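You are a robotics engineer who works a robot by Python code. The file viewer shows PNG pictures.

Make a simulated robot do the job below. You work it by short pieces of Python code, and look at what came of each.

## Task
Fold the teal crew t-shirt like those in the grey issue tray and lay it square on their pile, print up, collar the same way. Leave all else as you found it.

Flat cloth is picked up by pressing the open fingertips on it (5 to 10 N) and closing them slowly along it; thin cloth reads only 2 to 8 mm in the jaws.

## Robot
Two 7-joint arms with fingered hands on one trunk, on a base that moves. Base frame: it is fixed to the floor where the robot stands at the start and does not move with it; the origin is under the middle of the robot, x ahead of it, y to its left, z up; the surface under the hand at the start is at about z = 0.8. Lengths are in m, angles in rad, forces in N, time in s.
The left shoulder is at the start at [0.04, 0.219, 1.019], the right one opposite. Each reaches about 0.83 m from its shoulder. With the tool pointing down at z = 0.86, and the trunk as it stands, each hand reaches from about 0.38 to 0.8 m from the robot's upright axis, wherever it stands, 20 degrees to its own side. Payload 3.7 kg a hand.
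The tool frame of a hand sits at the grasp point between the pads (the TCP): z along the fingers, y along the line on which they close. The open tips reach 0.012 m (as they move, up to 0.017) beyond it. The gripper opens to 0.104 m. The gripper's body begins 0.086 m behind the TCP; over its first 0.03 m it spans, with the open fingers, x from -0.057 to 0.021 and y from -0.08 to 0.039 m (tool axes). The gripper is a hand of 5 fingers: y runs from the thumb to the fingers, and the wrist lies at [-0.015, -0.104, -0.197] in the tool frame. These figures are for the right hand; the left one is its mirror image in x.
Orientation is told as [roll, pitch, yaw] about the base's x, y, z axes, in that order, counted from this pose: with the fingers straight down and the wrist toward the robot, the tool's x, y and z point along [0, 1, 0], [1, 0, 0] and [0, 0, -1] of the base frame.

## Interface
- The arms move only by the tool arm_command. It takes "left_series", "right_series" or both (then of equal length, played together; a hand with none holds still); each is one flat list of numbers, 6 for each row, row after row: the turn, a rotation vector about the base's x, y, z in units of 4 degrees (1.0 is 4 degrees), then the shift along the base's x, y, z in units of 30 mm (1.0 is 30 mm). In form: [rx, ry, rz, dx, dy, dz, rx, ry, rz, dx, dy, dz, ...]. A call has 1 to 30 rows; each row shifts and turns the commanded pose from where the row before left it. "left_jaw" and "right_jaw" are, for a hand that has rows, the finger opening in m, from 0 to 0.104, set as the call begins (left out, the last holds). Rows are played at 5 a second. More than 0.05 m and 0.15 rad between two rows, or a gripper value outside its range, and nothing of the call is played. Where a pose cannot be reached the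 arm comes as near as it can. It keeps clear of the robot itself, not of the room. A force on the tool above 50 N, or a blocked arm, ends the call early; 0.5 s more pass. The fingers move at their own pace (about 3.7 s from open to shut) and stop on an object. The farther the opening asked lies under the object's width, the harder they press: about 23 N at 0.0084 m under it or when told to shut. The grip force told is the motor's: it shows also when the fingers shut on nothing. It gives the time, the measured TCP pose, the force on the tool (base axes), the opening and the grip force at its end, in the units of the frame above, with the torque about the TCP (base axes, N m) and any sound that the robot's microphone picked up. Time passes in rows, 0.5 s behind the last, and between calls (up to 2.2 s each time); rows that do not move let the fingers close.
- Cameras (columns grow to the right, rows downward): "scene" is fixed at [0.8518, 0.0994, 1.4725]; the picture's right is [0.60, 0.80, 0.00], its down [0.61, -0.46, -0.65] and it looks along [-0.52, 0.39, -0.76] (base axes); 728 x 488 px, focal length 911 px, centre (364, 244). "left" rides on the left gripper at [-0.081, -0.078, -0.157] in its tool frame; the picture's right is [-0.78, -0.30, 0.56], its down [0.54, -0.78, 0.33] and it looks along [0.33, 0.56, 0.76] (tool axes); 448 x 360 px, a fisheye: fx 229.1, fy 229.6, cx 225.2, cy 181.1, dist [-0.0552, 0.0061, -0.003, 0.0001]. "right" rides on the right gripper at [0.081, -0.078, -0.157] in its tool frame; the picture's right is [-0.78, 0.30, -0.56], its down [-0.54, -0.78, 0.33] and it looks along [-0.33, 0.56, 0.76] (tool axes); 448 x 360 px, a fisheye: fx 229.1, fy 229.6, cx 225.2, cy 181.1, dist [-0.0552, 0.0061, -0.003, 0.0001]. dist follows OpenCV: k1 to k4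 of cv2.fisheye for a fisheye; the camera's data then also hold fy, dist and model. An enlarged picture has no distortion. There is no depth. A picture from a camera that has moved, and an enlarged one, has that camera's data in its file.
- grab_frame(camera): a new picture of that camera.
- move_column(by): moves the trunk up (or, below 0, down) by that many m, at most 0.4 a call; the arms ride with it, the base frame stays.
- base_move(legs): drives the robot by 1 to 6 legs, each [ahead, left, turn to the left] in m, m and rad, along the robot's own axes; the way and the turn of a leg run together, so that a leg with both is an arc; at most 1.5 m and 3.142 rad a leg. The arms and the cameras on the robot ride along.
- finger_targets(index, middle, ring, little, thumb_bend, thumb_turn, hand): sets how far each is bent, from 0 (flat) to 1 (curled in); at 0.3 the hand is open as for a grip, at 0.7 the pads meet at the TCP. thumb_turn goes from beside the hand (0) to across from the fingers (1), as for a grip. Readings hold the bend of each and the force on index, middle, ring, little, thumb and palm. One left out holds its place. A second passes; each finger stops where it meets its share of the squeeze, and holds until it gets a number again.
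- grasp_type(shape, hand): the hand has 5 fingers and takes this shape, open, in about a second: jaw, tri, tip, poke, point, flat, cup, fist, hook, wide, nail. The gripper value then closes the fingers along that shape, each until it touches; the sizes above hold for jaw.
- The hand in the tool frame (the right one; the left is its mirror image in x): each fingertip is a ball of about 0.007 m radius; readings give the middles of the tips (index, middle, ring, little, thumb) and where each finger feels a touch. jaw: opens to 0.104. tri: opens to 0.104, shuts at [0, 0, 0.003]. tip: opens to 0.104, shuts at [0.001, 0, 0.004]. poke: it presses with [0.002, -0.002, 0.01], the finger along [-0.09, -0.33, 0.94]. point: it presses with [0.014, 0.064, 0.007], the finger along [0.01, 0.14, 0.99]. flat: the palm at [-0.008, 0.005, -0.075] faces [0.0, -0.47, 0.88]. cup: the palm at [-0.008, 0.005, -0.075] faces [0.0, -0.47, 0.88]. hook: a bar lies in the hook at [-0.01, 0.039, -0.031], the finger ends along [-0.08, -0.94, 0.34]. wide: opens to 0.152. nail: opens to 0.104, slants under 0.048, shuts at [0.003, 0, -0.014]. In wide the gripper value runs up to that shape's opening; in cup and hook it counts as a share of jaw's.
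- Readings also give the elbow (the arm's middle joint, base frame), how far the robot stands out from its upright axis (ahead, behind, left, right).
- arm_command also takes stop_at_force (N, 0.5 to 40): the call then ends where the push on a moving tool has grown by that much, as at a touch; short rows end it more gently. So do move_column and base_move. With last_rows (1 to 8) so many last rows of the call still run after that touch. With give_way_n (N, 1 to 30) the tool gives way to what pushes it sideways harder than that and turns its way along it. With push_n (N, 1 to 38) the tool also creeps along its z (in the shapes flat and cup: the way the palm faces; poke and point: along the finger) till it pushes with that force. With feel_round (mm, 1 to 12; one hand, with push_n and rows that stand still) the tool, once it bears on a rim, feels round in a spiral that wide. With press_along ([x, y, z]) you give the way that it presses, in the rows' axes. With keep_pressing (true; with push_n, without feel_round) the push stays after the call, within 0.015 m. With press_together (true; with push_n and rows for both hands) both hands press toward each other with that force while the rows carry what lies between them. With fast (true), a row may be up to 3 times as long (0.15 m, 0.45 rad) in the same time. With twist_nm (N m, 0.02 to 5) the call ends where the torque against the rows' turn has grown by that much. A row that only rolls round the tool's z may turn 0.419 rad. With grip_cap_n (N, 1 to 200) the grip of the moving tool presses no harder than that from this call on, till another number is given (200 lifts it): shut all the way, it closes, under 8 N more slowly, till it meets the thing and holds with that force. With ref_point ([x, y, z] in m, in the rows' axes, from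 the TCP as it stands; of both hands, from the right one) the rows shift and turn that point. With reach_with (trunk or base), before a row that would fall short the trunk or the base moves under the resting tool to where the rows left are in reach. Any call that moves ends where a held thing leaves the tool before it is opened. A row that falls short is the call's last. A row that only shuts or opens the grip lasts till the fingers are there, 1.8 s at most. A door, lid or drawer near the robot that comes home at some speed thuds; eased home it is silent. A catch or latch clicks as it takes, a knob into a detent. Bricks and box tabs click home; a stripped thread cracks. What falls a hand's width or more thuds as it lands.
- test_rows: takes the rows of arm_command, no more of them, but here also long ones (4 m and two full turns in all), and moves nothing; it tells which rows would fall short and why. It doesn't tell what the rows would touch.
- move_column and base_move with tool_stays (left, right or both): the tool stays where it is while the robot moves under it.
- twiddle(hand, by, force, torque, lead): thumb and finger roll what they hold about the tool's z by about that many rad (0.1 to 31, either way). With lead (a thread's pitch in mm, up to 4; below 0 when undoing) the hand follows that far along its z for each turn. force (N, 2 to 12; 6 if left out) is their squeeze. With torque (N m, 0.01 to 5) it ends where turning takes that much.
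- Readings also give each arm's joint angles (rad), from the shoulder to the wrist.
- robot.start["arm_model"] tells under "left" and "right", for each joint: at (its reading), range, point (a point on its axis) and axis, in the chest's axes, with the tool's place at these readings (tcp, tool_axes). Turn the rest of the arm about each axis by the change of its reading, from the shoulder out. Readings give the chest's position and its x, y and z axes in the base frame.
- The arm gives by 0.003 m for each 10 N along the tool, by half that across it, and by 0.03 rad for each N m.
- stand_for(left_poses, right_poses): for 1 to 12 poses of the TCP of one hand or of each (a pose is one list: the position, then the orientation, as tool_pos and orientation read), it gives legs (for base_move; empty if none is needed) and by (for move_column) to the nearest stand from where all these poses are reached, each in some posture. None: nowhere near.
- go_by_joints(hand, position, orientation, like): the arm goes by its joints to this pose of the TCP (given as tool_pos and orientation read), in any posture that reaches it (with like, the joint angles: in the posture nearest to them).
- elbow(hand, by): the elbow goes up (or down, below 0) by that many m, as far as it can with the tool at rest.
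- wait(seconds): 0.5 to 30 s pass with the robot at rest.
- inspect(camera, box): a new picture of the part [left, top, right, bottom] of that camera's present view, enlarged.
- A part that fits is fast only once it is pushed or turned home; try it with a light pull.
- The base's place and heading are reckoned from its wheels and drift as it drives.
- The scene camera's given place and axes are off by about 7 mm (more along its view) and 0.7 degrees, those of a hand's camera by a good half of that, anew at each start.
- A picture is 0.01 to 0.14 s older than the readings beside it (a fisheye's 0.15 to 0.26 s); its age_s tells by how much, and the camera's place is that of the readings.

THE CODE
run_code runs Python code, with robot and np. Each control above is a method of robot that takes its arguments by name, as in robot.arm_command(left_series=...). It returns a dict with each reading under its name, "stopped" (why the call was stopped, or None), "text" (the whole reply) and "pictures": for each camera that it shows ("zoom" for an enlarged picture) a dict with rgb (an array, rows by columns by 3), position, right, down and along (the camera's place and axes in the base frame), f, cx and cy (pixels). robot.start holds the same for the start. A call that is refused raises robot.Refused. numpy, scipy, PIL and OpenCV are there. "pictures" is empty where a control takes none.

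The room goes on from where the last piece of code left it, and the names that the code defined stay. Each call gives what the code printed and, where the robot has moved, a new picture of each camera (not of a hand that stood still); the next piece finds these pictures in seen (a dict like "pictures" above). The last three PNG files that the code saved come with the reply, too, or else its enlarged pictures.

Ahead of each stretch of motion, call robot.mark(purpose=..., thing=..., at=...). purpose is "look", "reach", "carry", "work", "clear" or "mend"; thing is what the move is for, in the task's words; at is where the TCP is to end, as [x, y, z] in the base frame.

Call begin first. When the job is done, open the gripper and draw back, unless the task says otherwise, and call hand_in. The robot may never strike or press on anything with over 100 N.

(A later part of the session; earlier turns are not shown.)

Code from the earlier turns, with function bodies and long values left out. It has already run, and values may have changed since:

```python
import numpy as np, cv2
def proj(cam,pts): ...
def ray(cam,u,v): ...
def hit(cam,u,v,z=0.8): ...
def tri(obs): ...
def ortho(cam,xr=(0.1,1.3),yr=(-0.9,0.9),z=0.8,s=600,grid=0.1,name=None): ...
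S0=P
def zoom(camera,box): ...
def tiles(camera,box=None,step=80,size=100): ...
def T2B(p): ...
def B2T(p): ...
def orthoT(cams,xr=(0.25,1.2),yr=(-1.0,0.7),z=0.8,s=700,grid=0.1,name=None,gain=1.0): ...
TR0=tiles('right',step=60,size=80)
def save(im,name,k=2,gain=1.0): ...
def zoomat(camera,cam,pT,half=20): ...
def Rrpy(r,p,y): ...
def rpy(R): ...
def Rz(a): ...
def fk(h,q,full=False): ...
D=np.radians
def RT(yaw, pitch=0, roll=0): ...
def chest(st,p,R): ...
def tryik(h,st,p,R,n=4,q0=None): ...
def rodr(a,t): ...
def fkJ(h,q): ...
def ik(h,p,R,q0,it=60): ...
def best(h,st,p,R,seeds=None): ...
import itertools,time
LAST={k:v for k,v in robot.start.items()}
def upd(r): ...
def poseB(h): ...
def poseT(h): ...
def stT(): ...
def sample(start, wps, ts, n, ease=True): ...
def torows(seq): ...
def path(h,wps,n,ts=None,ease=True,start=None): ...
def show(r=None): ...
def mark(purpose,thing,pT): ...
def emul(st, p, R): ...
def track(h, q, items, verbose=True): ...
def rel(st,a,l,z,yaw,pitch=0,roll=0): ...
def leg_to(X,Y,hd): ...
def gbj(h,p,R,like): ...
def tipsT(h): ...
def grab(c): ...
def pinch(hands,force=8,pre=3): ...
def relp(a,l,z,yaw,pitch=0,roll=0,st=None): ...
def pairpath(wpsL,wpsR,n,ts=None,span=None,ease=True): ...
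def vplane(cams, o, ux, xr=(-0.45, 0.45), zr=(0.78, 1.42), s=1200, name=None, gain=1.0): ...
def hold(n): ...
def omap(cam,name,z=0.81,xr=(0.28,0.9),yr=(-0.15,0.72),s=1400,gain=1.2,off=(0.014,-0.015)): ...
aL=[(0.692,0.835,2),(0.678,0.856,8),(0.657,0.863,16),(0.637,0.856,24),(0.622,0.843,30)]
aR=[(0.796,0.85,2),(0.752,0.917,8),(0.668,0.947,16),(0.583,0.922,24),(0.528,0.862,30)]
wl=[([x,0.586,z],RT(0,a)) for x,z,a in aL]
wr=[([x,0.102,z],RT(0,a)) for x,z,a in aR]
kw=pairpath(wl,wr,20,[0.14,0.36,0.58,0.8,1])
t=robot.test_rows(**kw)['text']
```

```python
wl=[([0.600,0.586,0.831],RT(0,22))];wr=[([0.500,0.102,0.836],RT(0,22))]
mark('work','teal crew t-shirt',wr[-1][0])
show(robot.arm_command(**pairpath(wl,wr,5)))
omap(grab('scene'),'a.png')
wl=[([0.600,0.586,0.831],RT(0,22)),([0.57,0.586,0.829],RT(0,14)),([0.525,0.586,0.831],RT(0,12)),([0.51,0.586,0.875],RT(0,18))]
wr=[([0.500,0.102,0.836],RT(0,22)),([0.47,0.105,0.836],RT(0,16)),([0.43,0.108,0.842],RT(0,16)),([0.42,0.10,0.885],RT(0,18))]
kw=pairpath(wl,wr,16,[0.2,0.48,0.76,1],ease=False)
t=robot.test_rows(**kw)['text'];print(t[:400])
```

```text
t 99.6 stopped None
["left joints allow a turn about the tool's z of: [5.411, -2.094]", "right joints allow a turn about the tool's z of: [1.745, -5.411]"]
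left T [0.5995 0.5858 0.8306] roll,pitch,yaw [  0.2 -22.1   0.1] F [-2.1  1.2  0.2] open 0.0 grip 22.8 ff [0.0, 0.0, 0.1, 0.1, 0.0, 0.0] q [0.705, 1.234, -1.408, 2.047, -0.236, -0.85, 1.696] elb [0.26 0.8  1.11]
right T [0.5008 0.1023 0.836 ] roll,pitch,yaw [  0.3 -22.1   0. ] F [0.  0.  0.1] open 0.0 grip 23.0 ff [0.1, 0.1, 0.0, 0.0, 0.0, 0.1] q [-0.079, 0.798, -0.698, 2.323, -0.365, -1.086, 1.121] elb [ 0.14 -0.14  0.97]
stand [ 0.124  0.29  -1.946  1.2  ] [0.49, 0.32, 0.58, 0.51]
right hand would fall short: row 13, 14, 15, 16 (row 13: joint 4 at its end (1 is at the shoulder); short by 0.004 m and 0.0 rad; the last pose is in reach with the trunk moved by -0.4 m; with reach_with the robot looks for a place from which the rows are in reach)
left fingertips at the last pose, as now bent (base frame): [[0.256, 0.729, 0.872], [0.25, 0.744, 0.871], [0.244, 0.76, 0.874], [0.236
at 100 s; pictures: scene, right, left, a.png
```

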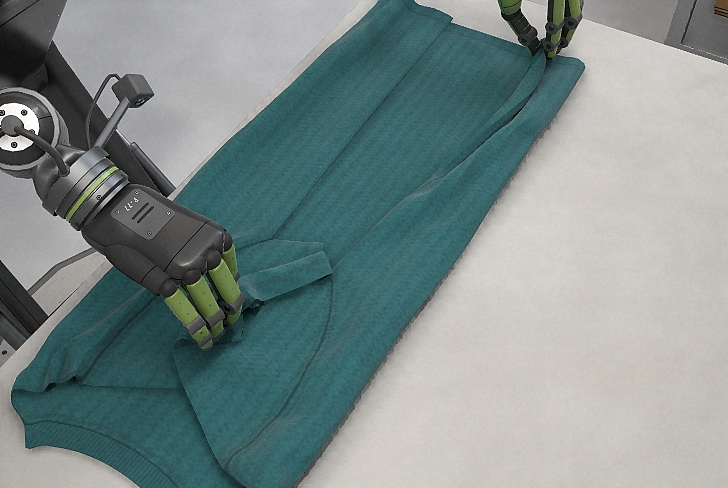

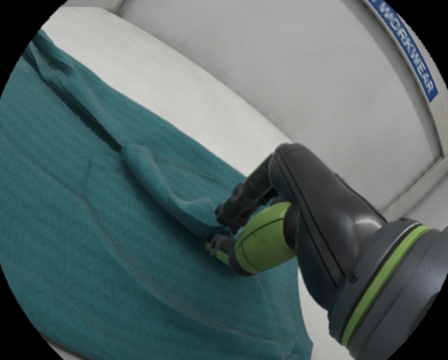

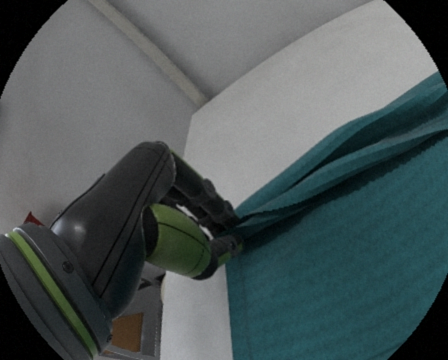

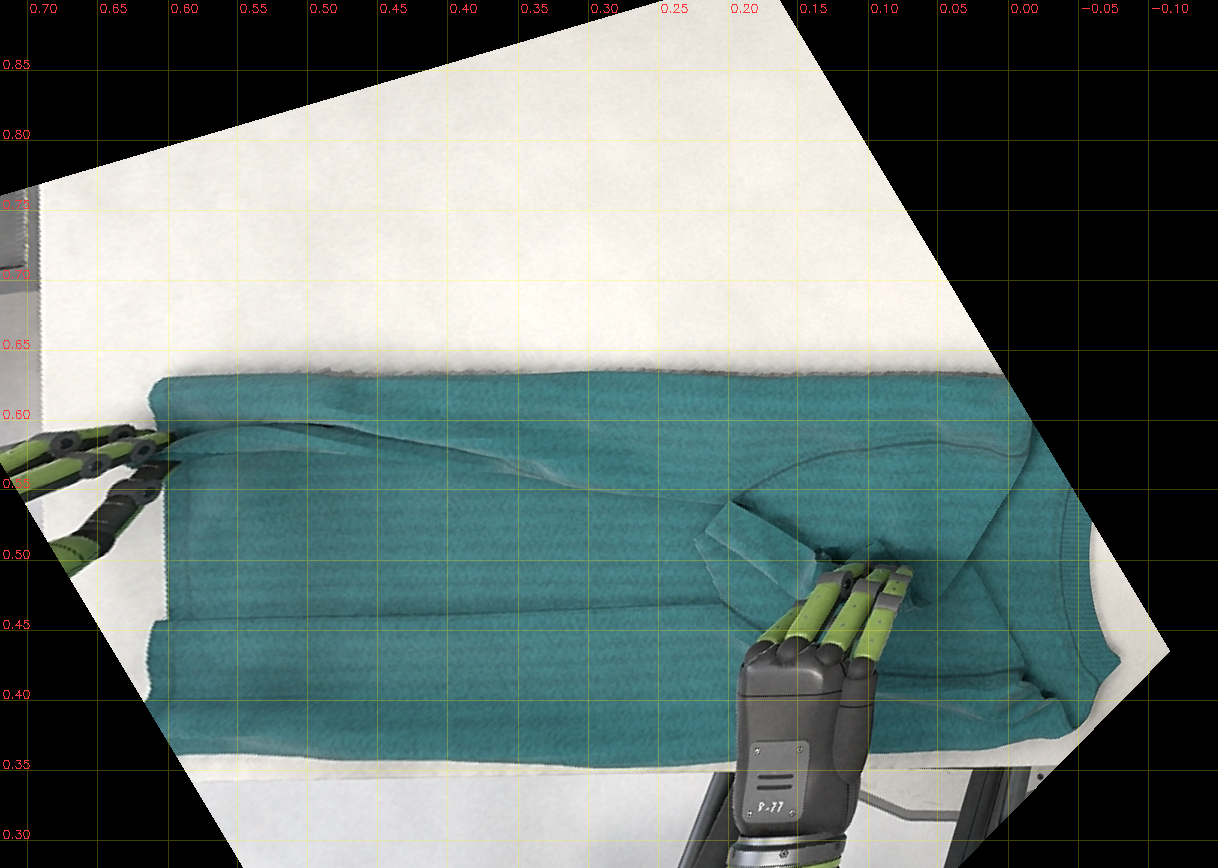

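```python
wl=[([0.600,0.586,0.831],RT(0,22)),([0.57,0.586,0.829],RT(0,14)),([0.525,0.586,0.831],RT(0,12)),([0.51,0.59,0.88],RT(0,14)),([0.55,0.60,0.93],RT(-10,10))]
wr=[([0.500,0.102,0.836],RT(0,22)),([0.47,0.105,0.836],RT(0,16)),([0.432,0.105,0.842],RT(0,16)),([0.43,0.07,0.88],RT(0,20)),([0.52,0.05,0.93],RT(5,14))]
kw=pairpath(wl,wr,20,[0.16,0.38,0.6,0.8,1],ease=False)
t=robot.test_rows(**kw)['text'];print(t[:400])
if t.startswith('every'):
    mark('clear','teal crew t-shirt',wr[-1][0])
    show(robot.arm_command(left_jaw=0.045,right_jaw=0.045,**kw))
    omap(grab('scene'),'a.png')
```

```text
right hand would fall short: row 14, 15, 16, 17 (row 14: joint 4 at its end (1 is at the shoulder); short by 0.015 m and 0.017 rad; another posture of the arm reaches the last pose; with reach_with the robot looks for a place from which the rows are in reach)
left fingertips at the last pose, as now bent (base frame): [[0.287, 0.757, 0.927], [0.283, 0.772, 0.925], [0.28, 0.789, 0.929], [0.276, 0.8
at 100 s; pictures: scene
```

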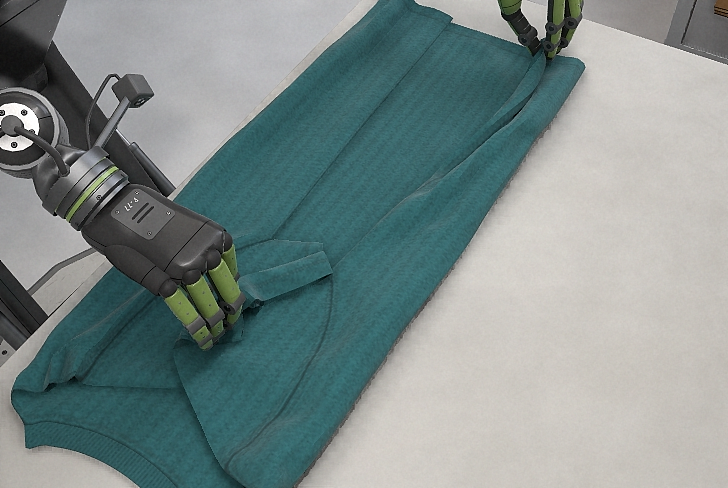

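```python
wr=[([0.500,0.102,0.836],RT(0,22)),([0.475,0.105,0.836],RT(0,16)),([0.445,0.108,0.841],RT(0,13)),([0.468,0.112,0.868],RT(0,12)),([0.55,0.12,0.915],RT(8,10))]
kw=pairpath(wl,wr,20,[0.16,0.38,0.6,0.8,1],ease=False)
t=robot.test_rows(**kw)['text'];print(t[:400])
if t.startswith('every'):
    mark('clear','teal crew t-shirt',wr[-1][0])
    show(robot.arm_command(left_jaw=0.045,right_jaw=0.045,**kw))
    omap(grab('scene'),'a.png')
```

```text
every row is in reach
left fingertips at the last pose, as now bent (base frame): [[0.287, 0.757, 0.927], [0.283, 0.772, 0.925], [0.28, 0.789, 0.929], [0.276, 0.804, 0.942], [0.27, 0.758, 0.925]]
right fingertips at the last pose, as now bent (base frame): [[0.461, 0.322, 0.913], [0.468, 0.307, 0.912], [0.479, 0.294, 0.915], [0.497, 0.286, 0.93], [0.45, 0.31, 0.91]]
t 104.7 stopped None
["left joints allow a turn about the tool's z of: [0.175, -2.094]", "right joints allow a turn about the tool's z of: [1.222, -4.189]"]
left T [0.5502 0.6007 0.929 ] roll,pitch,yaw [ -0.1  -9.8 -10. ] F [-0.7  0.7 -0.1] open 0.0456 grip 0.2 ff [0.0, 0.0, 0.1, 0.0, 0.0, 0.0] q [0.873, 1.541, -1.239, 2.279, 0.607, -0.726, 1.026] elb [0.21 0.83 1.19]
right T [0.5508 0.1204 0.914 ] roll,pitch,yaw [ -0.4 -10.1   8.1] F [-0.3 -0.1  0.1] open 0.0449 grip 0.0 ff [0.0, 0.1, 0.0, 0.0, 0.0, 0.1] q [0.379, 0.733, -0.639, 2.316, 0.314, -1.415, 0.764] elb [ 0.25 -0.13  0.98]
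stand [ 0.124  0.29  -1.946  1.2  ] [0.49, 0.32, 0.6, 0.5]
at 105 s; pictures: scene, right, left, a.png
```

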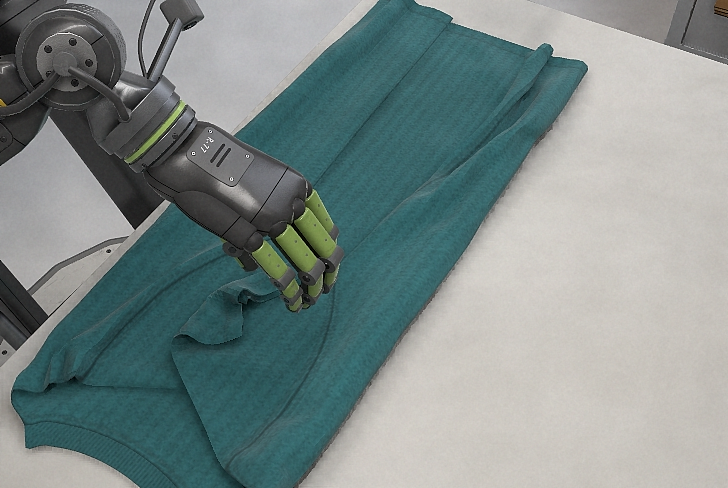

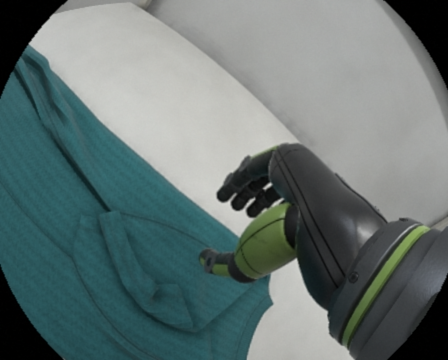

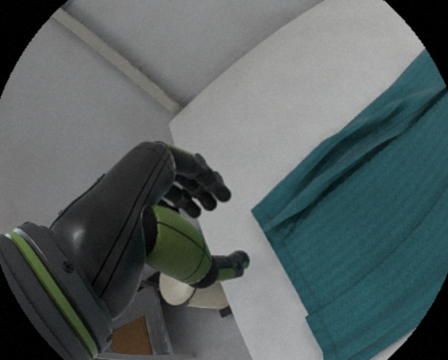

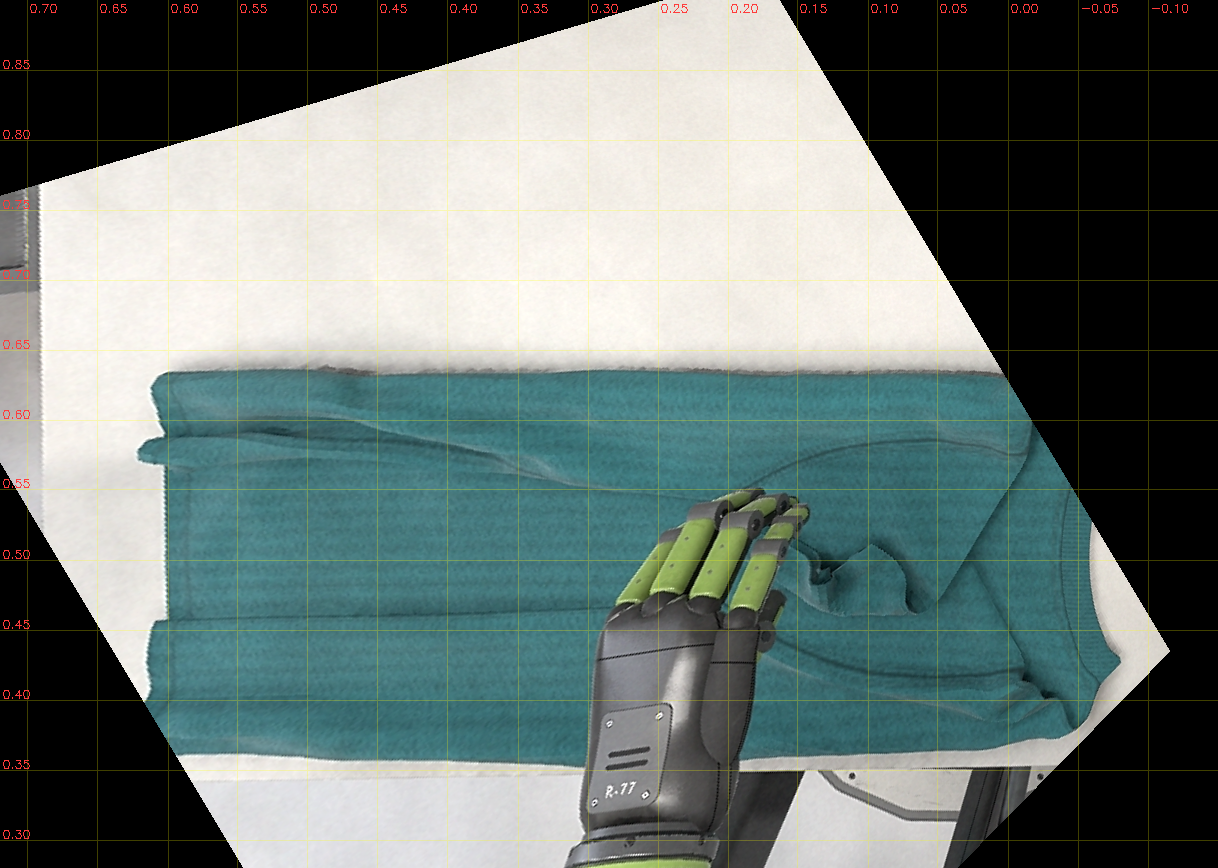

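```python
S_3={c:grab(c) for c in('scene','left','right')}
Za=zoom('right',[60,190,220,350]);Zb=zoom('scene',[150,240,340,400]);Zc=zoom('left',[230,70,448,290])
save(Za,'a.png',2,1.6);save(Zb,'b.png',1.5,1.4);save(Zc,'c.png',2,1.9)
```

```text
at 105 s; pictures: a.png, b.png, c.png
```

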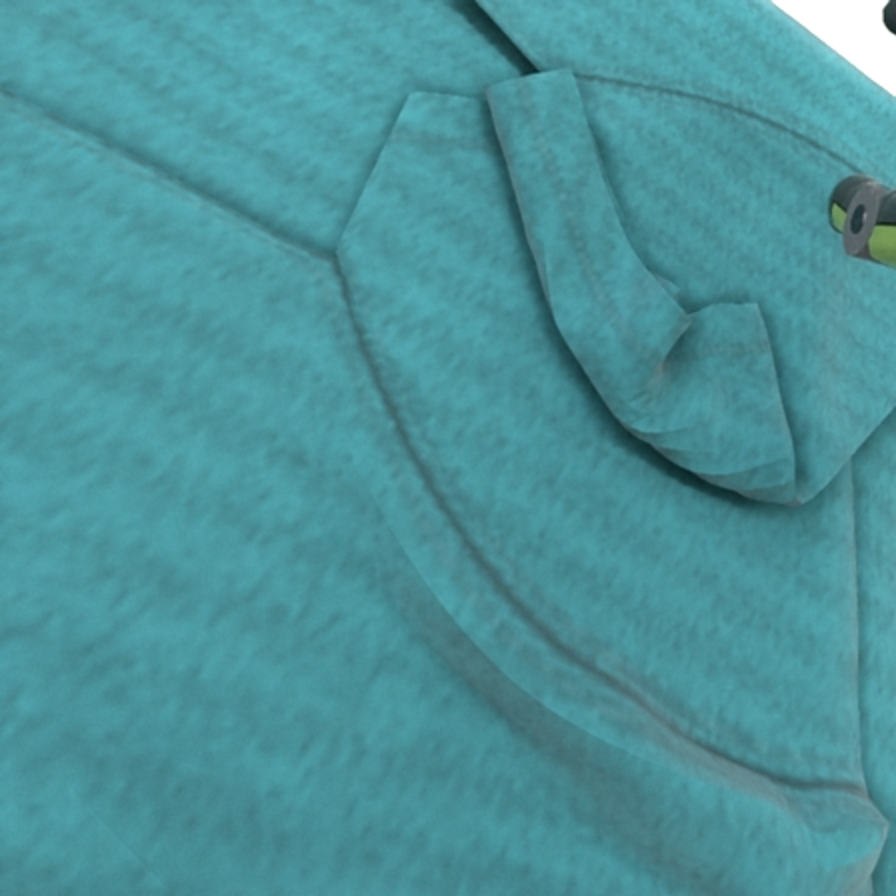

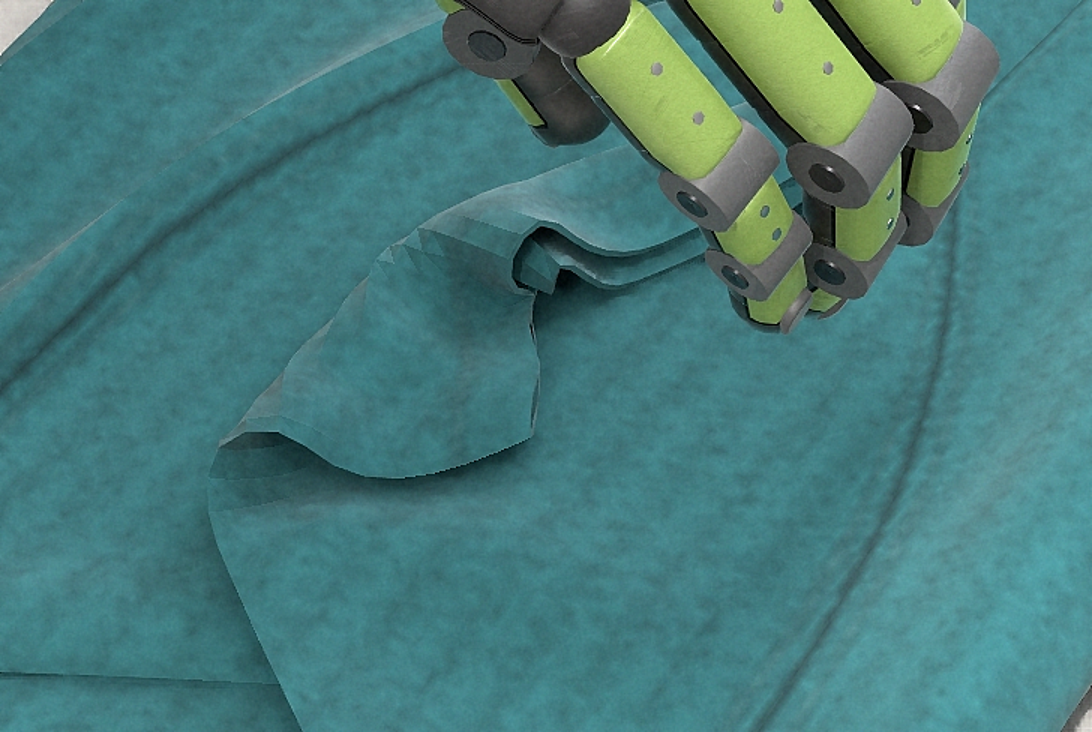

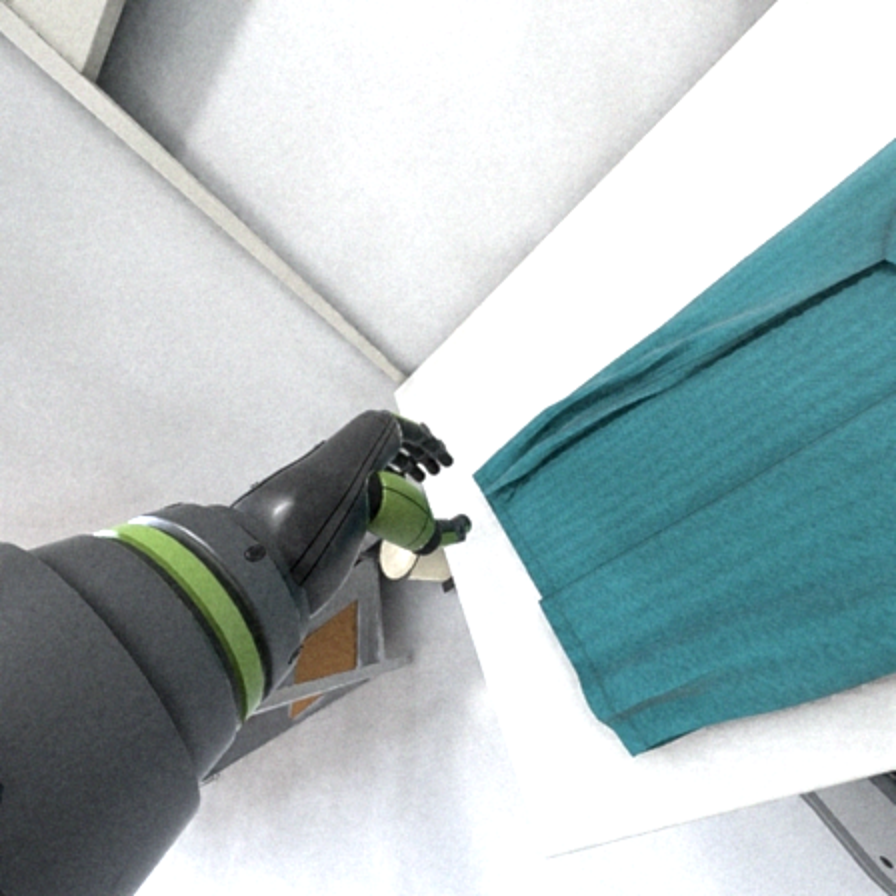

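```python
def shifted(cam,off):
    c=dict(cam);c['position']=np.array(cam['position'])+T2B(np.array(off,float));return c
Zs=shifted(Zb,[0.016,-0.015,0])
for n,a,b in [('tip',(378.5,151.5),(355,291)),('foldstart',(400,251.5),(140,327)),('kink',(344,157.5),(360,148)),('cross',(425,231),(181,455))]:
    p,e=tri([(Za,*a),(Zs,*b)]);print(n,B2T(p).round(4),np.round(e,4))
Zr=zoom('right',[20,150,290,360])
orthoT([Za,Zr,S_3['right']],xr=(0.38,0.68),yr=(-0.12,0.32),z=0.818,s=2600,grid=0.025,name='a.png',gain=1.5);
```

```text
tip [0.5166 0.0949 0.8148] [0.0001 0.0001]
foldstart [0.4724 0.0526 0.8166] [0.0002 0.0002]
kink [0.4975 0.1235 0.8367] [0.0025 0.0025]
cross [0.496  0.0307 0.7988] [0.004 0.004]
at 105 s; pictures: a.png
```

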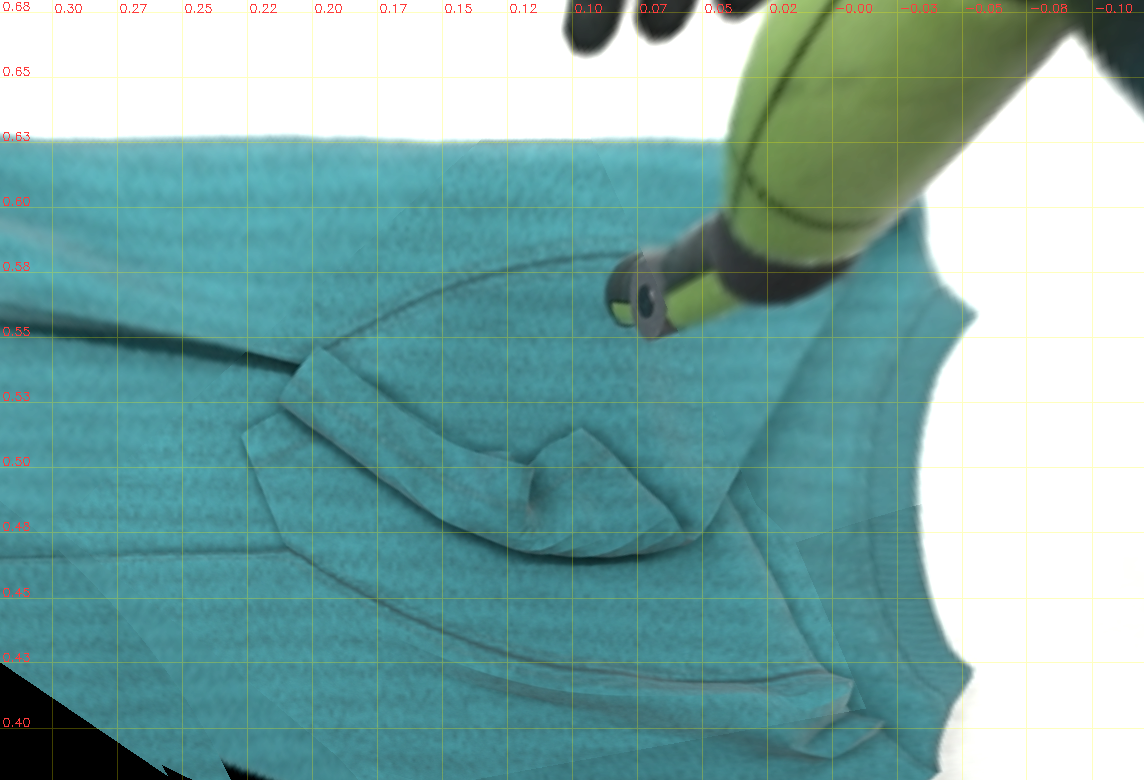

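```python
Rb=RT(0,-25)
tip=np.array(LAST['right_fingertips'])@Rb.T;print(tip.round(4))
z0=0.8125+0.007-tip[:2,2].min();dx=tip[0,0];print(z0,dx)
wr=[([0.545-dx,0.118,z0+0.03],RT(2,-18)),([0.538-dx,0.118,z0+0.002],Rb),([0.515-dx,0.120,z0],Rb),([0.465-dx,0.125,z0],Rb),([0.412-dx,0.132,z0-0.001],Rb),([0.405-dx,0.14,z0+0.025],Rb)]
rows=path('right',wr,24,[0.26,0.42,0.53,0.7,0.88,1],ease=False)
t=robot.test_rows(right_series=rows)['text'];print(t[:400])
if t.startswith('every'):
    mark('mend','teal crew t-shirt',wr[-1][0])
    show(robot.arm_command(right_series=rows))
    omap(grab('scene'),'a.png')
```

```text
[[ 0.0257  0.0062 -0.0159]
 [ 0.0252 -0.0122 -0.0169]
 [ 0.027  -0.0272 -0.0131]
 [ 0.0342 -0.0434 -0.0024]
 [-0.0285  0.0003  0.0099]]
0.8364381944512932 0.025710069695007054
every row is in reach
right fingertips at the last pose, as now bent (base frame): [[0.32, 0.286, 0.846], [0.327, 0.271, 0.846], [0.334, 0.255, 0.849], [0.346, 0.244, 0.86], [0.272, 0.261, 0.872]]
t 110.0 stopped None
["right joints allow a turn about the tool's z of: [1.396, -4.363]"]
left T [0.5501 0.6009 0.9293] roll,pitch,yaw [ -0.1  -9.8 -10. ] F [-1.   0.8  0. ] open 0.0456 grip 0.1 ff [0.1, 0.1, 0.0, 0.0, 0.1, 0.0] q [0.874, 1.541, -1.239, 2.281, 0.613, -0.728, 1.025] elb [0.21 0.83 1.19]
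right T [0.3788 0.1398 0.8615] roll,pitch,yaw [ 0.  24.7 -0.2] F [0. 0. 0.] open 0.0452 grip 0.1 ff [0.1, 0.0, 0.1, 0.0, 0.1, 0.0] q [0.361, 0.695, -0.805, 2.456, 0.627, -1.936, 1.11] elb [ 0.25 -0.12  0.97]
stand [ 0.124  0.29  -1.946  1.2  ] [0.48, 0.32, 0.6, 0.49]
at 110 s; pictures: scene, right, a.png
```

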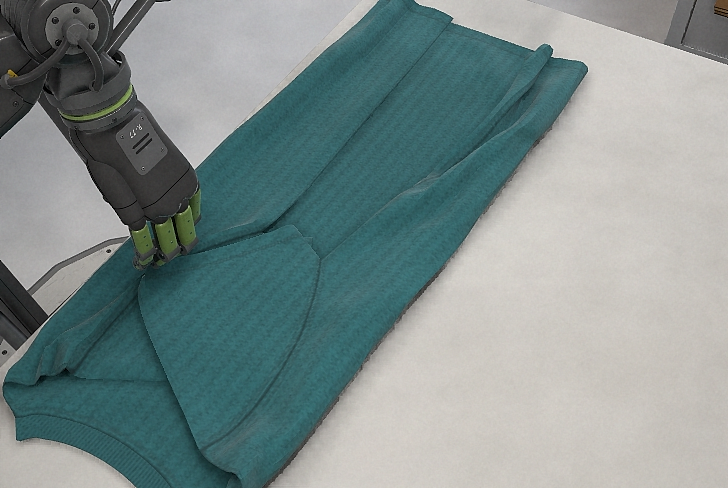

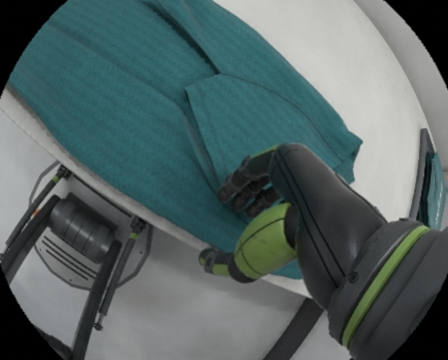

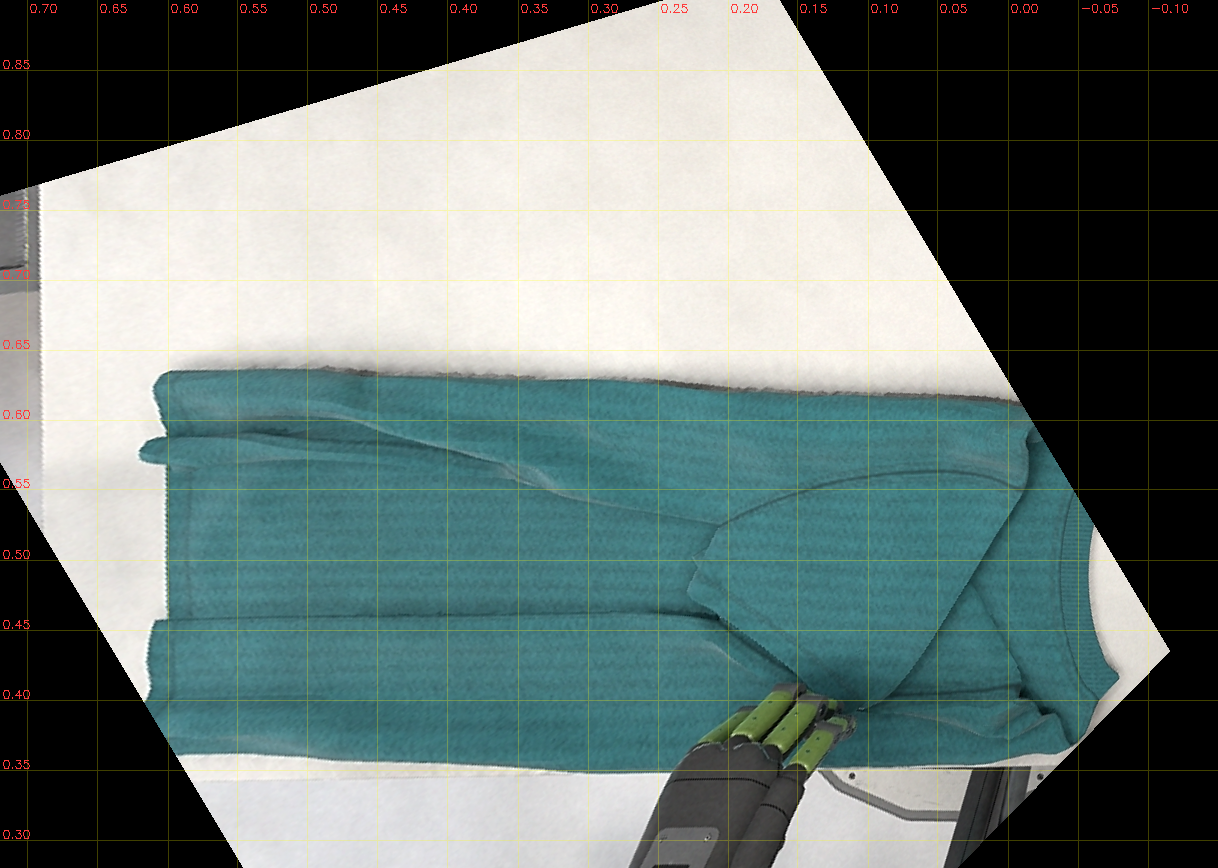

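```python
S_4={c:grab(c) for c in('scene','left','right')}
Z1=zoom('right',[0,150,170,360]);Z2=zoom('right',[230,270,360,360]);Z3=zoom('right',[380,90,448,250])
save(np.hstack([cv2.resize(x['rgb'],(448,448)) for x in (Z1,Z2,Z3)]),'a.png',1.2,1.5)
TRr=tiles('right',box=[0,140,448,360],step=70,size=90)
orthoT(TRr+[S_4['right']],xr=(-1.0,0.6),yr=(-1.8,0.8),z=0.0,s=450,grid=0.1,name='b.png',gain=1.3)
orthoT(TR0+[S0['right']],xr=(-0.6,3.0),yr=(-3.2,0.6),z=0.0,s=260,grid=0.2,name='c.png',gain=1.3);
```

```text
at 110 s; pictures: a.png, b.png, c.png
```

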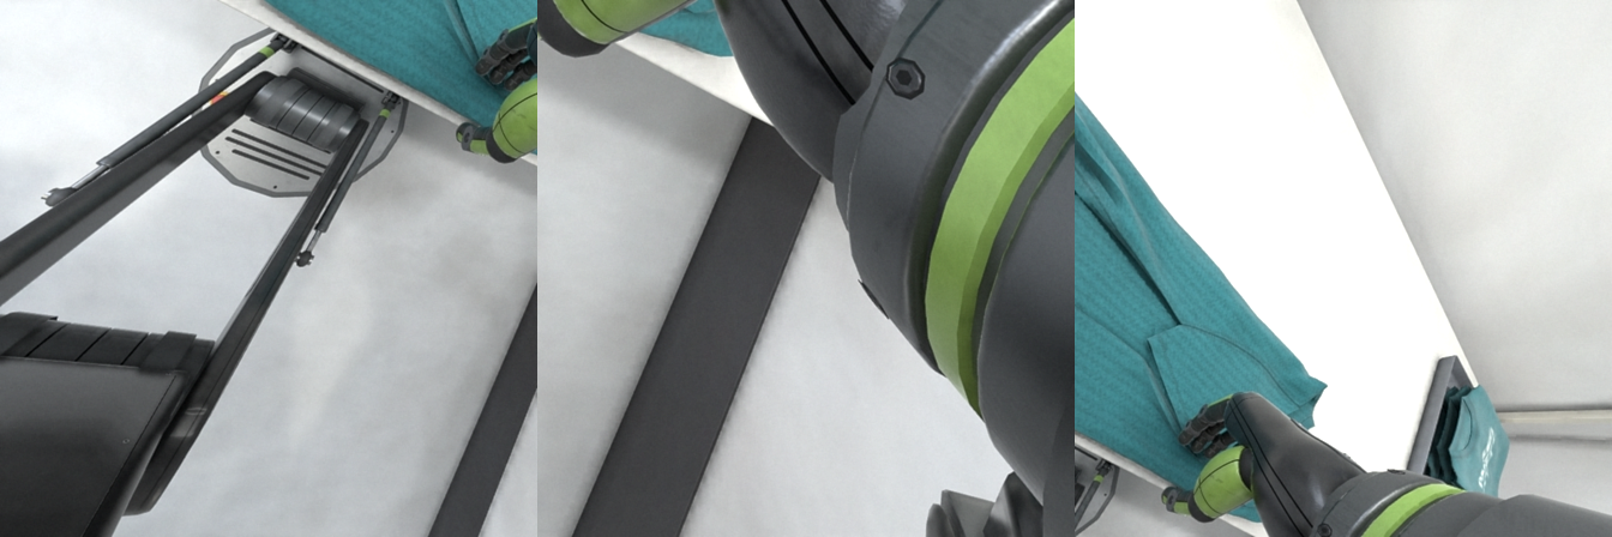

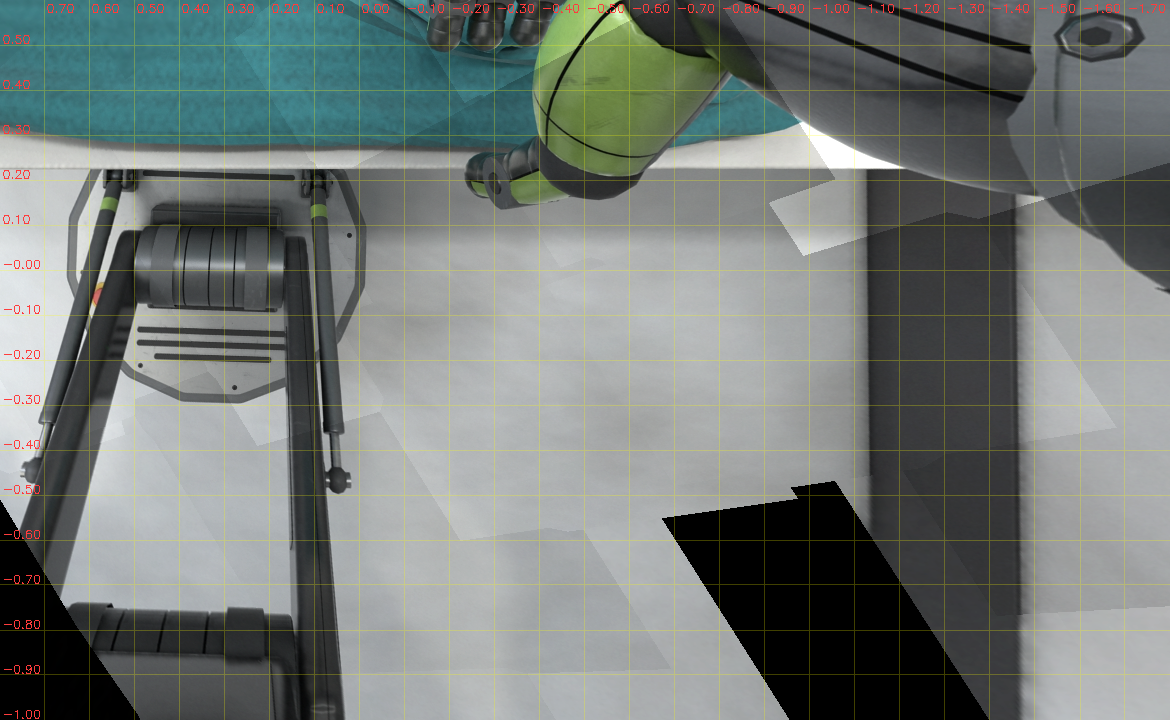

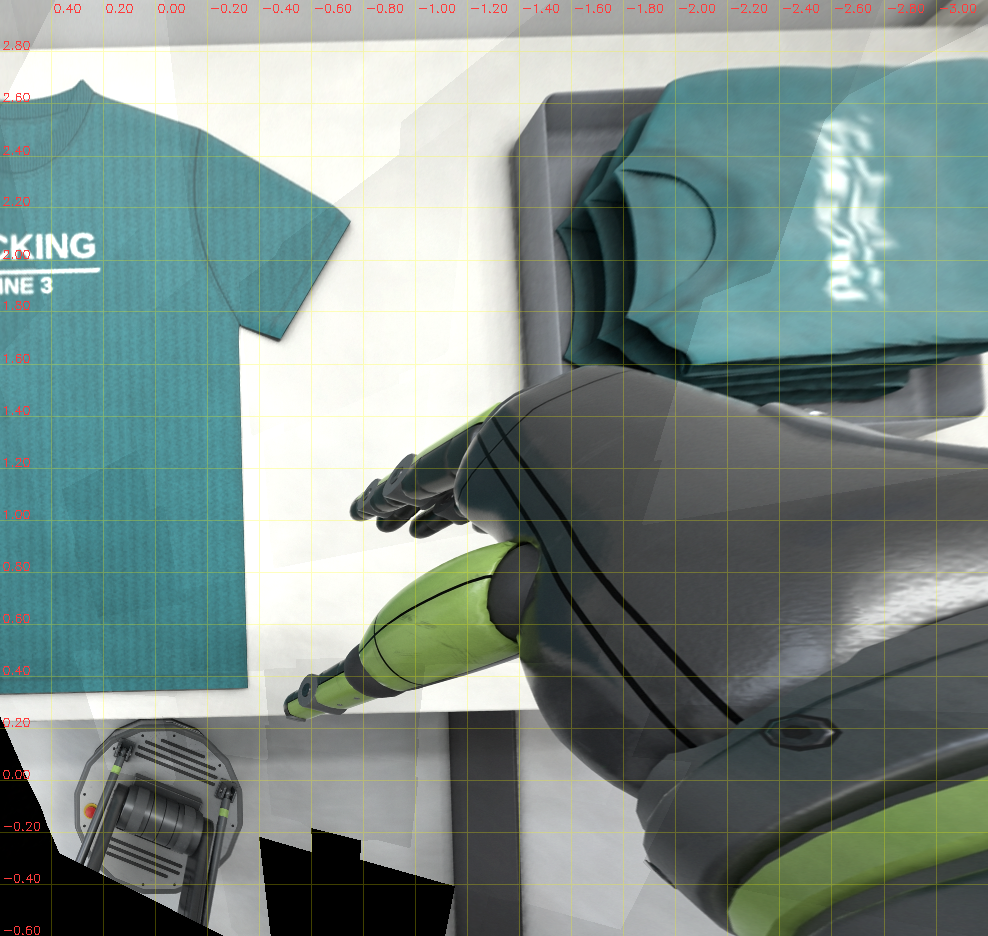

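```python
sc=shifted(S_4['scene'],[0.016,-0.015,0])
def hitY(cam,u,v,Y):
    w=B2T(ray(cam,u,v));p=B2T(cam['position']);return p+w*(Y-p[1])/w[1]
for uv in [(20,88),(55,15),(128,232),(160,200)]: print(uv,[hitY(sc,*uv,Y).round(2) for Y in (0.37,0.41)])
qL=np.array(LAST['left_joint angles']);qR=np.array([0.9,0.5,-0.5,1.5,0.6,-1.3,-0.6])
def score(h,q,items):
    prev=None;worst=9;qs=[]
    for st,p,R in items:
        pc,Rc=chest(st,p,R)
        seq=[(pc,Rc)] if prev is None else sample(prev,[(pc,Rc)],[1],3,False)[1:]
        for a,b in seq:
            q,ep,er,mg,el=ik(h,a,b,q,40);worst=min(worst,mg if ep+0.2*er<0.003 else -(ep+0.2*er))
        prev=(pc,Rc);qs.append(q.round(2))
    return round(worst,3),qs,(Rz(D(st[2]))@el+[st[0],st[1],st[3]]).round(2)
for Xr,Yr,hd in itertools.product([0.17,0.23],[-0.55,-0.62],[-15,-25,-35]):
    st=(Xr,Yr,hd,1.2)
    a=score('left',qL,[(st,[0.91,-0.42,1.22],RT(-85,0,25)),(st,[0.91,-0.76,0.885],RT(-85,-15,20))])
    b=score('right',qR,[(st,[0.70,-0.42,1.22],RT(80,20,-25)),(st,[0.70,-0.76,0.885],RT(80,20,-15))])
    print(st,a[0],a[1][-1],'|',b[0],b[1][0],b[1][-1],b[2])
```

```text
(20, 88) [array([-0.09,  0.37,  0.64]), array([-0.15,  0.41,  0.58])]
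(55, 15) [array([0.03, 0.37, 0.8 ]), array([-0.02,  0.41,  0.76])]
(128, 232) [array([0.05, 0.37, 0.41]), array([-0.  ,  0.41,  0.34])]
(160, 200) [array([0.14, 0.37, 0.53]), array([0.09, 0.41, 0.47])]
(0.17, -0.55, -15, 1.2) -0.104 [ 1.31 -0.13 -1.43  0.35  1.4  -0.89 -0.94] | 0.267 [ 1.66 -0.13 -1.14  1.22  1.4  -0.93 -0.35] [ 0.98  0.51 -1.03  1.16  1.94 -1.   -1.49] [ 0.35 -0.97  1.05]
(0.17, -0.55, -25, 1.2) -0.054 [ 1.36 -0.08 -1.28  0.1   1.4  -0.89 -1.11] | 0.075 [ 1.79 -0.33 -1.27  1.01  1.71 -0.8  -0.56] [ 1.12  0.24 -1.22  0.88  2.08 -1.04 -1.64] [ 0.35 -0.94  1.07]
(0.17, -0.55, -35, 1.2) -0.017 [ 1.33  0.22 -1.23  0.35  1.3  -0.96 -0.95] | -0.122 [ 1.91 -0.38 -1.39  0.82  2.08 -0.74 -0.81] [ 1.24 -0.14 -1.42  0.38  2.33 -1.17 -1.89] [ 0.35 -0.87  1.1 ]
(0.17, -0.62, -15, 1.2) -0.062 [ 1.36 -0.18 -1.28  0.05  1.45 -0.92 -1.24] | 0.088 [ 1.79 -0.31 -1.28  1.01  1.52 -0.8  -0.34] [ 1.06  0.47 -1.26  1.25  1.98 -0.79 -1.37] [ 0.37 -1.03  1.06]
(0.17, -0.62, -25, 1.2) -0.022 [ 1.34  0.14 -1.29  0.35  1.39 -0.96 -1.05] | -0.118 [ 1.91 -0.38 -1.4   0.81  1.89 -0.7  -0.58] [ 1.15  0.19 -1.37  1.    2.11 -0.86 -1.52] [ 0.36 -1.    1.08]
(0.17, -0.62, -35, 1.2) 0.366 [ 1.27  0.46 -1.19  0.65  1.28 -1.01 -0.9 ] | -0.245 [ 1.99 -0.38 -1.44  0.75  2.13 -0.67 -0.73] [ 1.22 -0.12 -1.48  0.64  2.29 -0.97 -1.72] [ 0.35 -0.94  1.1 ]
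(0.23, -0.55, -15, 1.2) -0.047 [ 1.33 -0.17 -1.4   0.35  1.33 -0.92 -0.88] | 0.331 [ 1.62 -0.07 -1.1   1.51  1.25 -1.01 -0.11] [ 0.89  0.7  -1.06  1.48  1.92 -0.89 -1.38] [ 0.36 -1.01  1.05]
(0.23, -0.55, -25, 1.2) 0.142 [ 1.36 -0.09 -1.2   0.18  1.26 -0.95 -0.99] | 0.19 [ 1.77 -0.21 -1.26  1.35  1.5  -0.82 -0.24] [ 1.05  0.46 -1.24  1.27  2.02 -0.93 -1.48] [ 0.35 -0.99  1.06]
(0.23, -0.55, -35, 1.2) 0.426 [ 1.23  0.38 -1.15  0.84  1.08 -1.07 -0.62] | 0.021 [ 1.89 -0.38 -1.35  1.19  1.79 -0.7  -0.45] [ 1.14  0.2  -1.36  1.02  2.14 -0.99 -1.62] [ 0.35 -0.95  1.07]
(0.23, -0.62, -15, 1.2) 0.096 [ 1.37 -0.18 -1.26  0.13  1.37 -0.95 -1.14] | 0.178 [ 1.79 -0.22 -1.28  1.32  1.33 -0.84 -0.03] [ 1.07  0.65 -1.39  1.56  1.96 -0.64 -1.24] [ 0.39 -1.07  1.08]
(0.23, -0.62, -25, 1.2) 0.424 [ 1.27  0.31 -1.26  0.83  1.19 -1.04 -0.72] | -0.011 [ 1.92 -0.38 -1.38  1.15  1.62 -0.69 -0.21] [ 1.13  0.39 -1.44  1.36  2.04 -0.72 -1.36] [ 0.38 -1.05  1.07]
(0.23, -0.62, -35, 1.2) 0.374 [ 1.14  0.61 -1.11  1.12  1.09 -1.11 -0.58] | -0.14 [ 2.04 -0.38 -1.44  1.05  1.94 -0.59 -0.43] [ 1.16  0.14 -1.47  1.14  2.12 -0.82 -1.49] [ 0.36 -1.01  1.08]
at 110 s; pictures: none, as the robot has not moved
```

```python
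for Xr,Yr,hd in itertools.product([-0.08,-0.02,0.04],[0.52,0.6,0.68],[-10,-25]):
    st=(Xr,Yr,hd,1.2);st2=(Xr,Yr-0.42,hd,1.2)
    a=score('left',qL,[(st,[0.605,0.585,0.813],RT(-88,0,5)),(st,[0.60,0.49,1.02],RT(-88,0,5)),(st2,[0.585,-0.03,0.84],RT(-88,-25,5))])
    b=score('right',qR,[(st,[0.40,0.585,0.813],RT(85,0,0)),(st,[0.395,0.49,1.02],RT(85,10,0)),(st2,[0.385,-0.03,0.84],RT(85,25,0))])
    print(st,a[0],a[1][-1],'|',b[0],b[1][0],b[1][1],b[1][-1])
```

```text
(-0.08, 0.52, -10, 1.2) -0.081 [ 1.33 -0.15 -1.63  0.35  1.65 -1.12 -0.93] | 0.324 [ 0.92 -0.08 -1.09  1.01  1.22 -1.14 -0.84] [ 1.09  0.23 -0.83  1.46  1.5  -1.43 -0.66] [ 0.68  0.4  -0.68  1.22  1.73 -1.29 -1.37]
(-0.08, 0.52, -25, 1.2) -0.018 [ 1.34 -0.05 -1.54  0.05  1.68 -1.17 -1.09] | -0.075 [ 1.07 -0.38 -1.33  0.52  1.54 -1.07 -1.14] [ 1.45 -0.   -1.38  1.12  2.01 -1.14 -0.92] [ 1.04  0.13 -1.26  0.81  2.15 -1.21 -1.61]
(-0.08, 0.6, -10, 1.2) -0.122 [ 1.3  -0.38 -1.6   0.05  1.65 -1.11 -1.  ] | 0.438 [ 0.78  0.04 -0.81  1.16  1.08 -1.34 -0.96] [ 1.02  0.34 -0.67  1.48  1.53 -1.56 -0.78] [ 0.68  0.45 -0.52  1.1   1.73 -1.48 -1.5 ]
(-0.08, 0.6, -25, 1.2) -0.063 [ 1.33 -0.15 -1.58  0.05  1.68 -1.13 -0.98] | 0.152 [ 1.03 -0.25 -1.21  0.73  1.45 -1.16 -1.15] [ 1.32  0.1  -1.12  1.13  1.83 -1.37 -0.99] [ 1.02  0.14 -1.01  0.61  1.98 -1.45 -1.73]
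(-0.08, 0.68, -10, 1.2) -0.182 [ 1.31 -0.25 -1.7   0.4   1.63 -0.99 -0.7 ] | 0.44 [ 0.75  0.18 -0.72  1.23  1.15 -1.41 -1.07] [ 1.07  0.53 -0.72  1.42  1.71 -1.56 -0.92] [ 0.8   0.55 -0.62  0.87  1.87 -1.57 -1.68]
(-0.08, 0.68, -25, 1.2) -0.118 [ 1.32 -0.1  -1.62  0.35  1.61 -1.08 -0.72] | -0.011 [ 0.99 -0.1  -1.07  0.81  1.4  -1.28 -1.24] [ 1.25  0.17 -0.91  1.06  1.73 -1.57 -1.11] [ 1.18  0.03 -0.91  0.05  1.9  -1.68 -2.04]
(-0.02, 0.52, -10, 1.2) -0.024 [ 1.32 -0.34 -1.6   0.05  1.66 -1.16 -1.04] | 0.404 [ 0.74  0.   -1.02  1.35  1.02 -1.24 -0.68] [ 0.92  0.23 -0.69  1.75  1.38 -1.55 -0.51] [ 0.46  0.45 -0.52  1.52  1.61 -1.33 -1.26]
(-0.02, 0.52, -25, 1.2) 0.662 [ 1.33  0.26 -1.59  0.8   1.52 -1.14 -0.61] | 0.157 [ 0.94 -0.24 -1.34  1.04  1.3  -1.09 -0.82] [ 1.26  0.1  -1.17  1.48  1.71 -1.23 -0.67] [ 0.84  0.3  -1.08  1.22  1.91 -1.19 -1.41]
(-0.02, 0.6, -10, 1.2) -0.092 [ 1.31 -0.38 -1.62  0.05  1.64 -1.13 -0.93] | 0.444 [ 0.62  0.12 -0.79  1.48  1.   -1.4  -0.83] [ 0.91  0.43 -0.63  1.77  1.54 -1.56 -0.63] [ 0.48  0.57 -0.47  1.41  1.75 -1.43 -1.4 ]
(-0.02, 0.6, -25, 1.2) -0.016 [ 1.34 -0.06 -1.6   0.35  1.6  -1.13 -0.75] | 0.329 [ 0.87 -0.07 -1.16  1.18  1.25 -1.23 -0.92] [ 1.09  0.16 -0.86  1.48  1.59 -1.52 -0.78] [ 0.77  0.3  -0.75  1.09  1.76 -1.47 -1.51]
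(-0.02, 0.68, -10, 1.2) -0.192 [ 1.29 -0.38 -1.66  0.05  1.64 -1.1  -0.82] | 0.444 [ 0.59  0.28 -0.71  1.54  1.11 -1.44 -0.94] [ 0.93  0.63 -0.62  1.71  1.71 -1.56 -0.79] [ 0.56  0.69 -0.5   1.22  1.89 -1.52 -1.57]
(-0.02, 0.68, -25, 1.2) -0.068 [ 1.32 -0.3  -1.59  0.05  1.62 -1.11 -0.82] | 0.43 [ 0.77  0.03 -0.93  1.24  1.18 -1.4  -1.07] [ 1.13  0.32 -0.85  1.42  1.72 -1.56 -0.94] [ 0.9   0.37 -0.84  0.85  1.9  -1.57 -1.7 ]
(0.04, 0.52, -10, 1.2) 0.324 [ 1.35 -0.08 -1.67  0.72  1.53 -1.13 -0.6 ] | 0.438 [ 0.55  0.04 -0.96  1.61  0.85 -1.35 -0.6 ] [ 0.83  0.29 -0.69  2.01  1.36 -1.56 -0.36] [ 0.29  0.56 -0.5   1.76  1.62 -1.27 -1.2 ]
(0.04, 0.52, -25, 1.2) 0.784 [ 1.32  0.38 -1.6   1.18  1.39 -1.15 -0.32] | 0.277 [ 0.8  -0.12 -1.3   1.38  1.11 -1.17 -0.64] [ 1.09  0.15 -1.02  1.76  1.53 -1.36 -0.49] [ 0.64  0.41 -0.93  1.52  1.76 -1.21 -1.29]
(0.04, 0.6, -10, 1.2) -0.108 [ 1.31 -0.38 -1.63  0.05  1.61 -1.14 -0.87] | 0.444 [ 0.48  0.19 -0.81  1.74  0.93 -1.43 -0.72] [ 0.81  0.51 -0.59  2.02  1.55 -1.56 -0.49] [ 0.28  0.68 -0.39  1.66  1.77 -1.38 -1.36]
(0.04, 0.6, -25, 1.2) 0.485 [ 1.34  0.08 -1.63  0.79  1.47 -1.13 -0.42] | 0.413 [ 0.67  0.01 -1.06  1.5   1.06 -1.36 -0.81] [ 0.97  0.24 -0.79  1.77  1.56 -1.56 -0.64] [ 0.59  0.43 -0.67  1.4   1.73 -1.47 -1.41]
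(0.04, 0.68, -10, 1.2) -0.211 [ 1.29 -0.38 -1.65  0.05  1.58 -1.12 -0.75] | 0.445 [ 0.45  0.37 -0.7   1.79  1.08 -1.45 -0.84] [ 0.78  0.72 -0.51  1.97  1.73 -1.56 -0.68] [ 0.32  0.79 -0.36  1.48  1.91 -1.49 -1.53]
(0.04, 0.68, -25, 1.2) -0.027 [ 1.33 -0.22 -1.61  0.35  1.52 -1.12 -0.57] | 0.444 [ 0.61  0.12 -0.87  1.55  1.09 -1.48 -0.97] [ 1.01  0.44 -0.79  1.71  1.73 -1.56 -0.8 ] [ 0.69  0.52 -0.71  1.21  1.87 -1.56 -1.58]
at 110 s; pictures: none, as the robot has not moved
```

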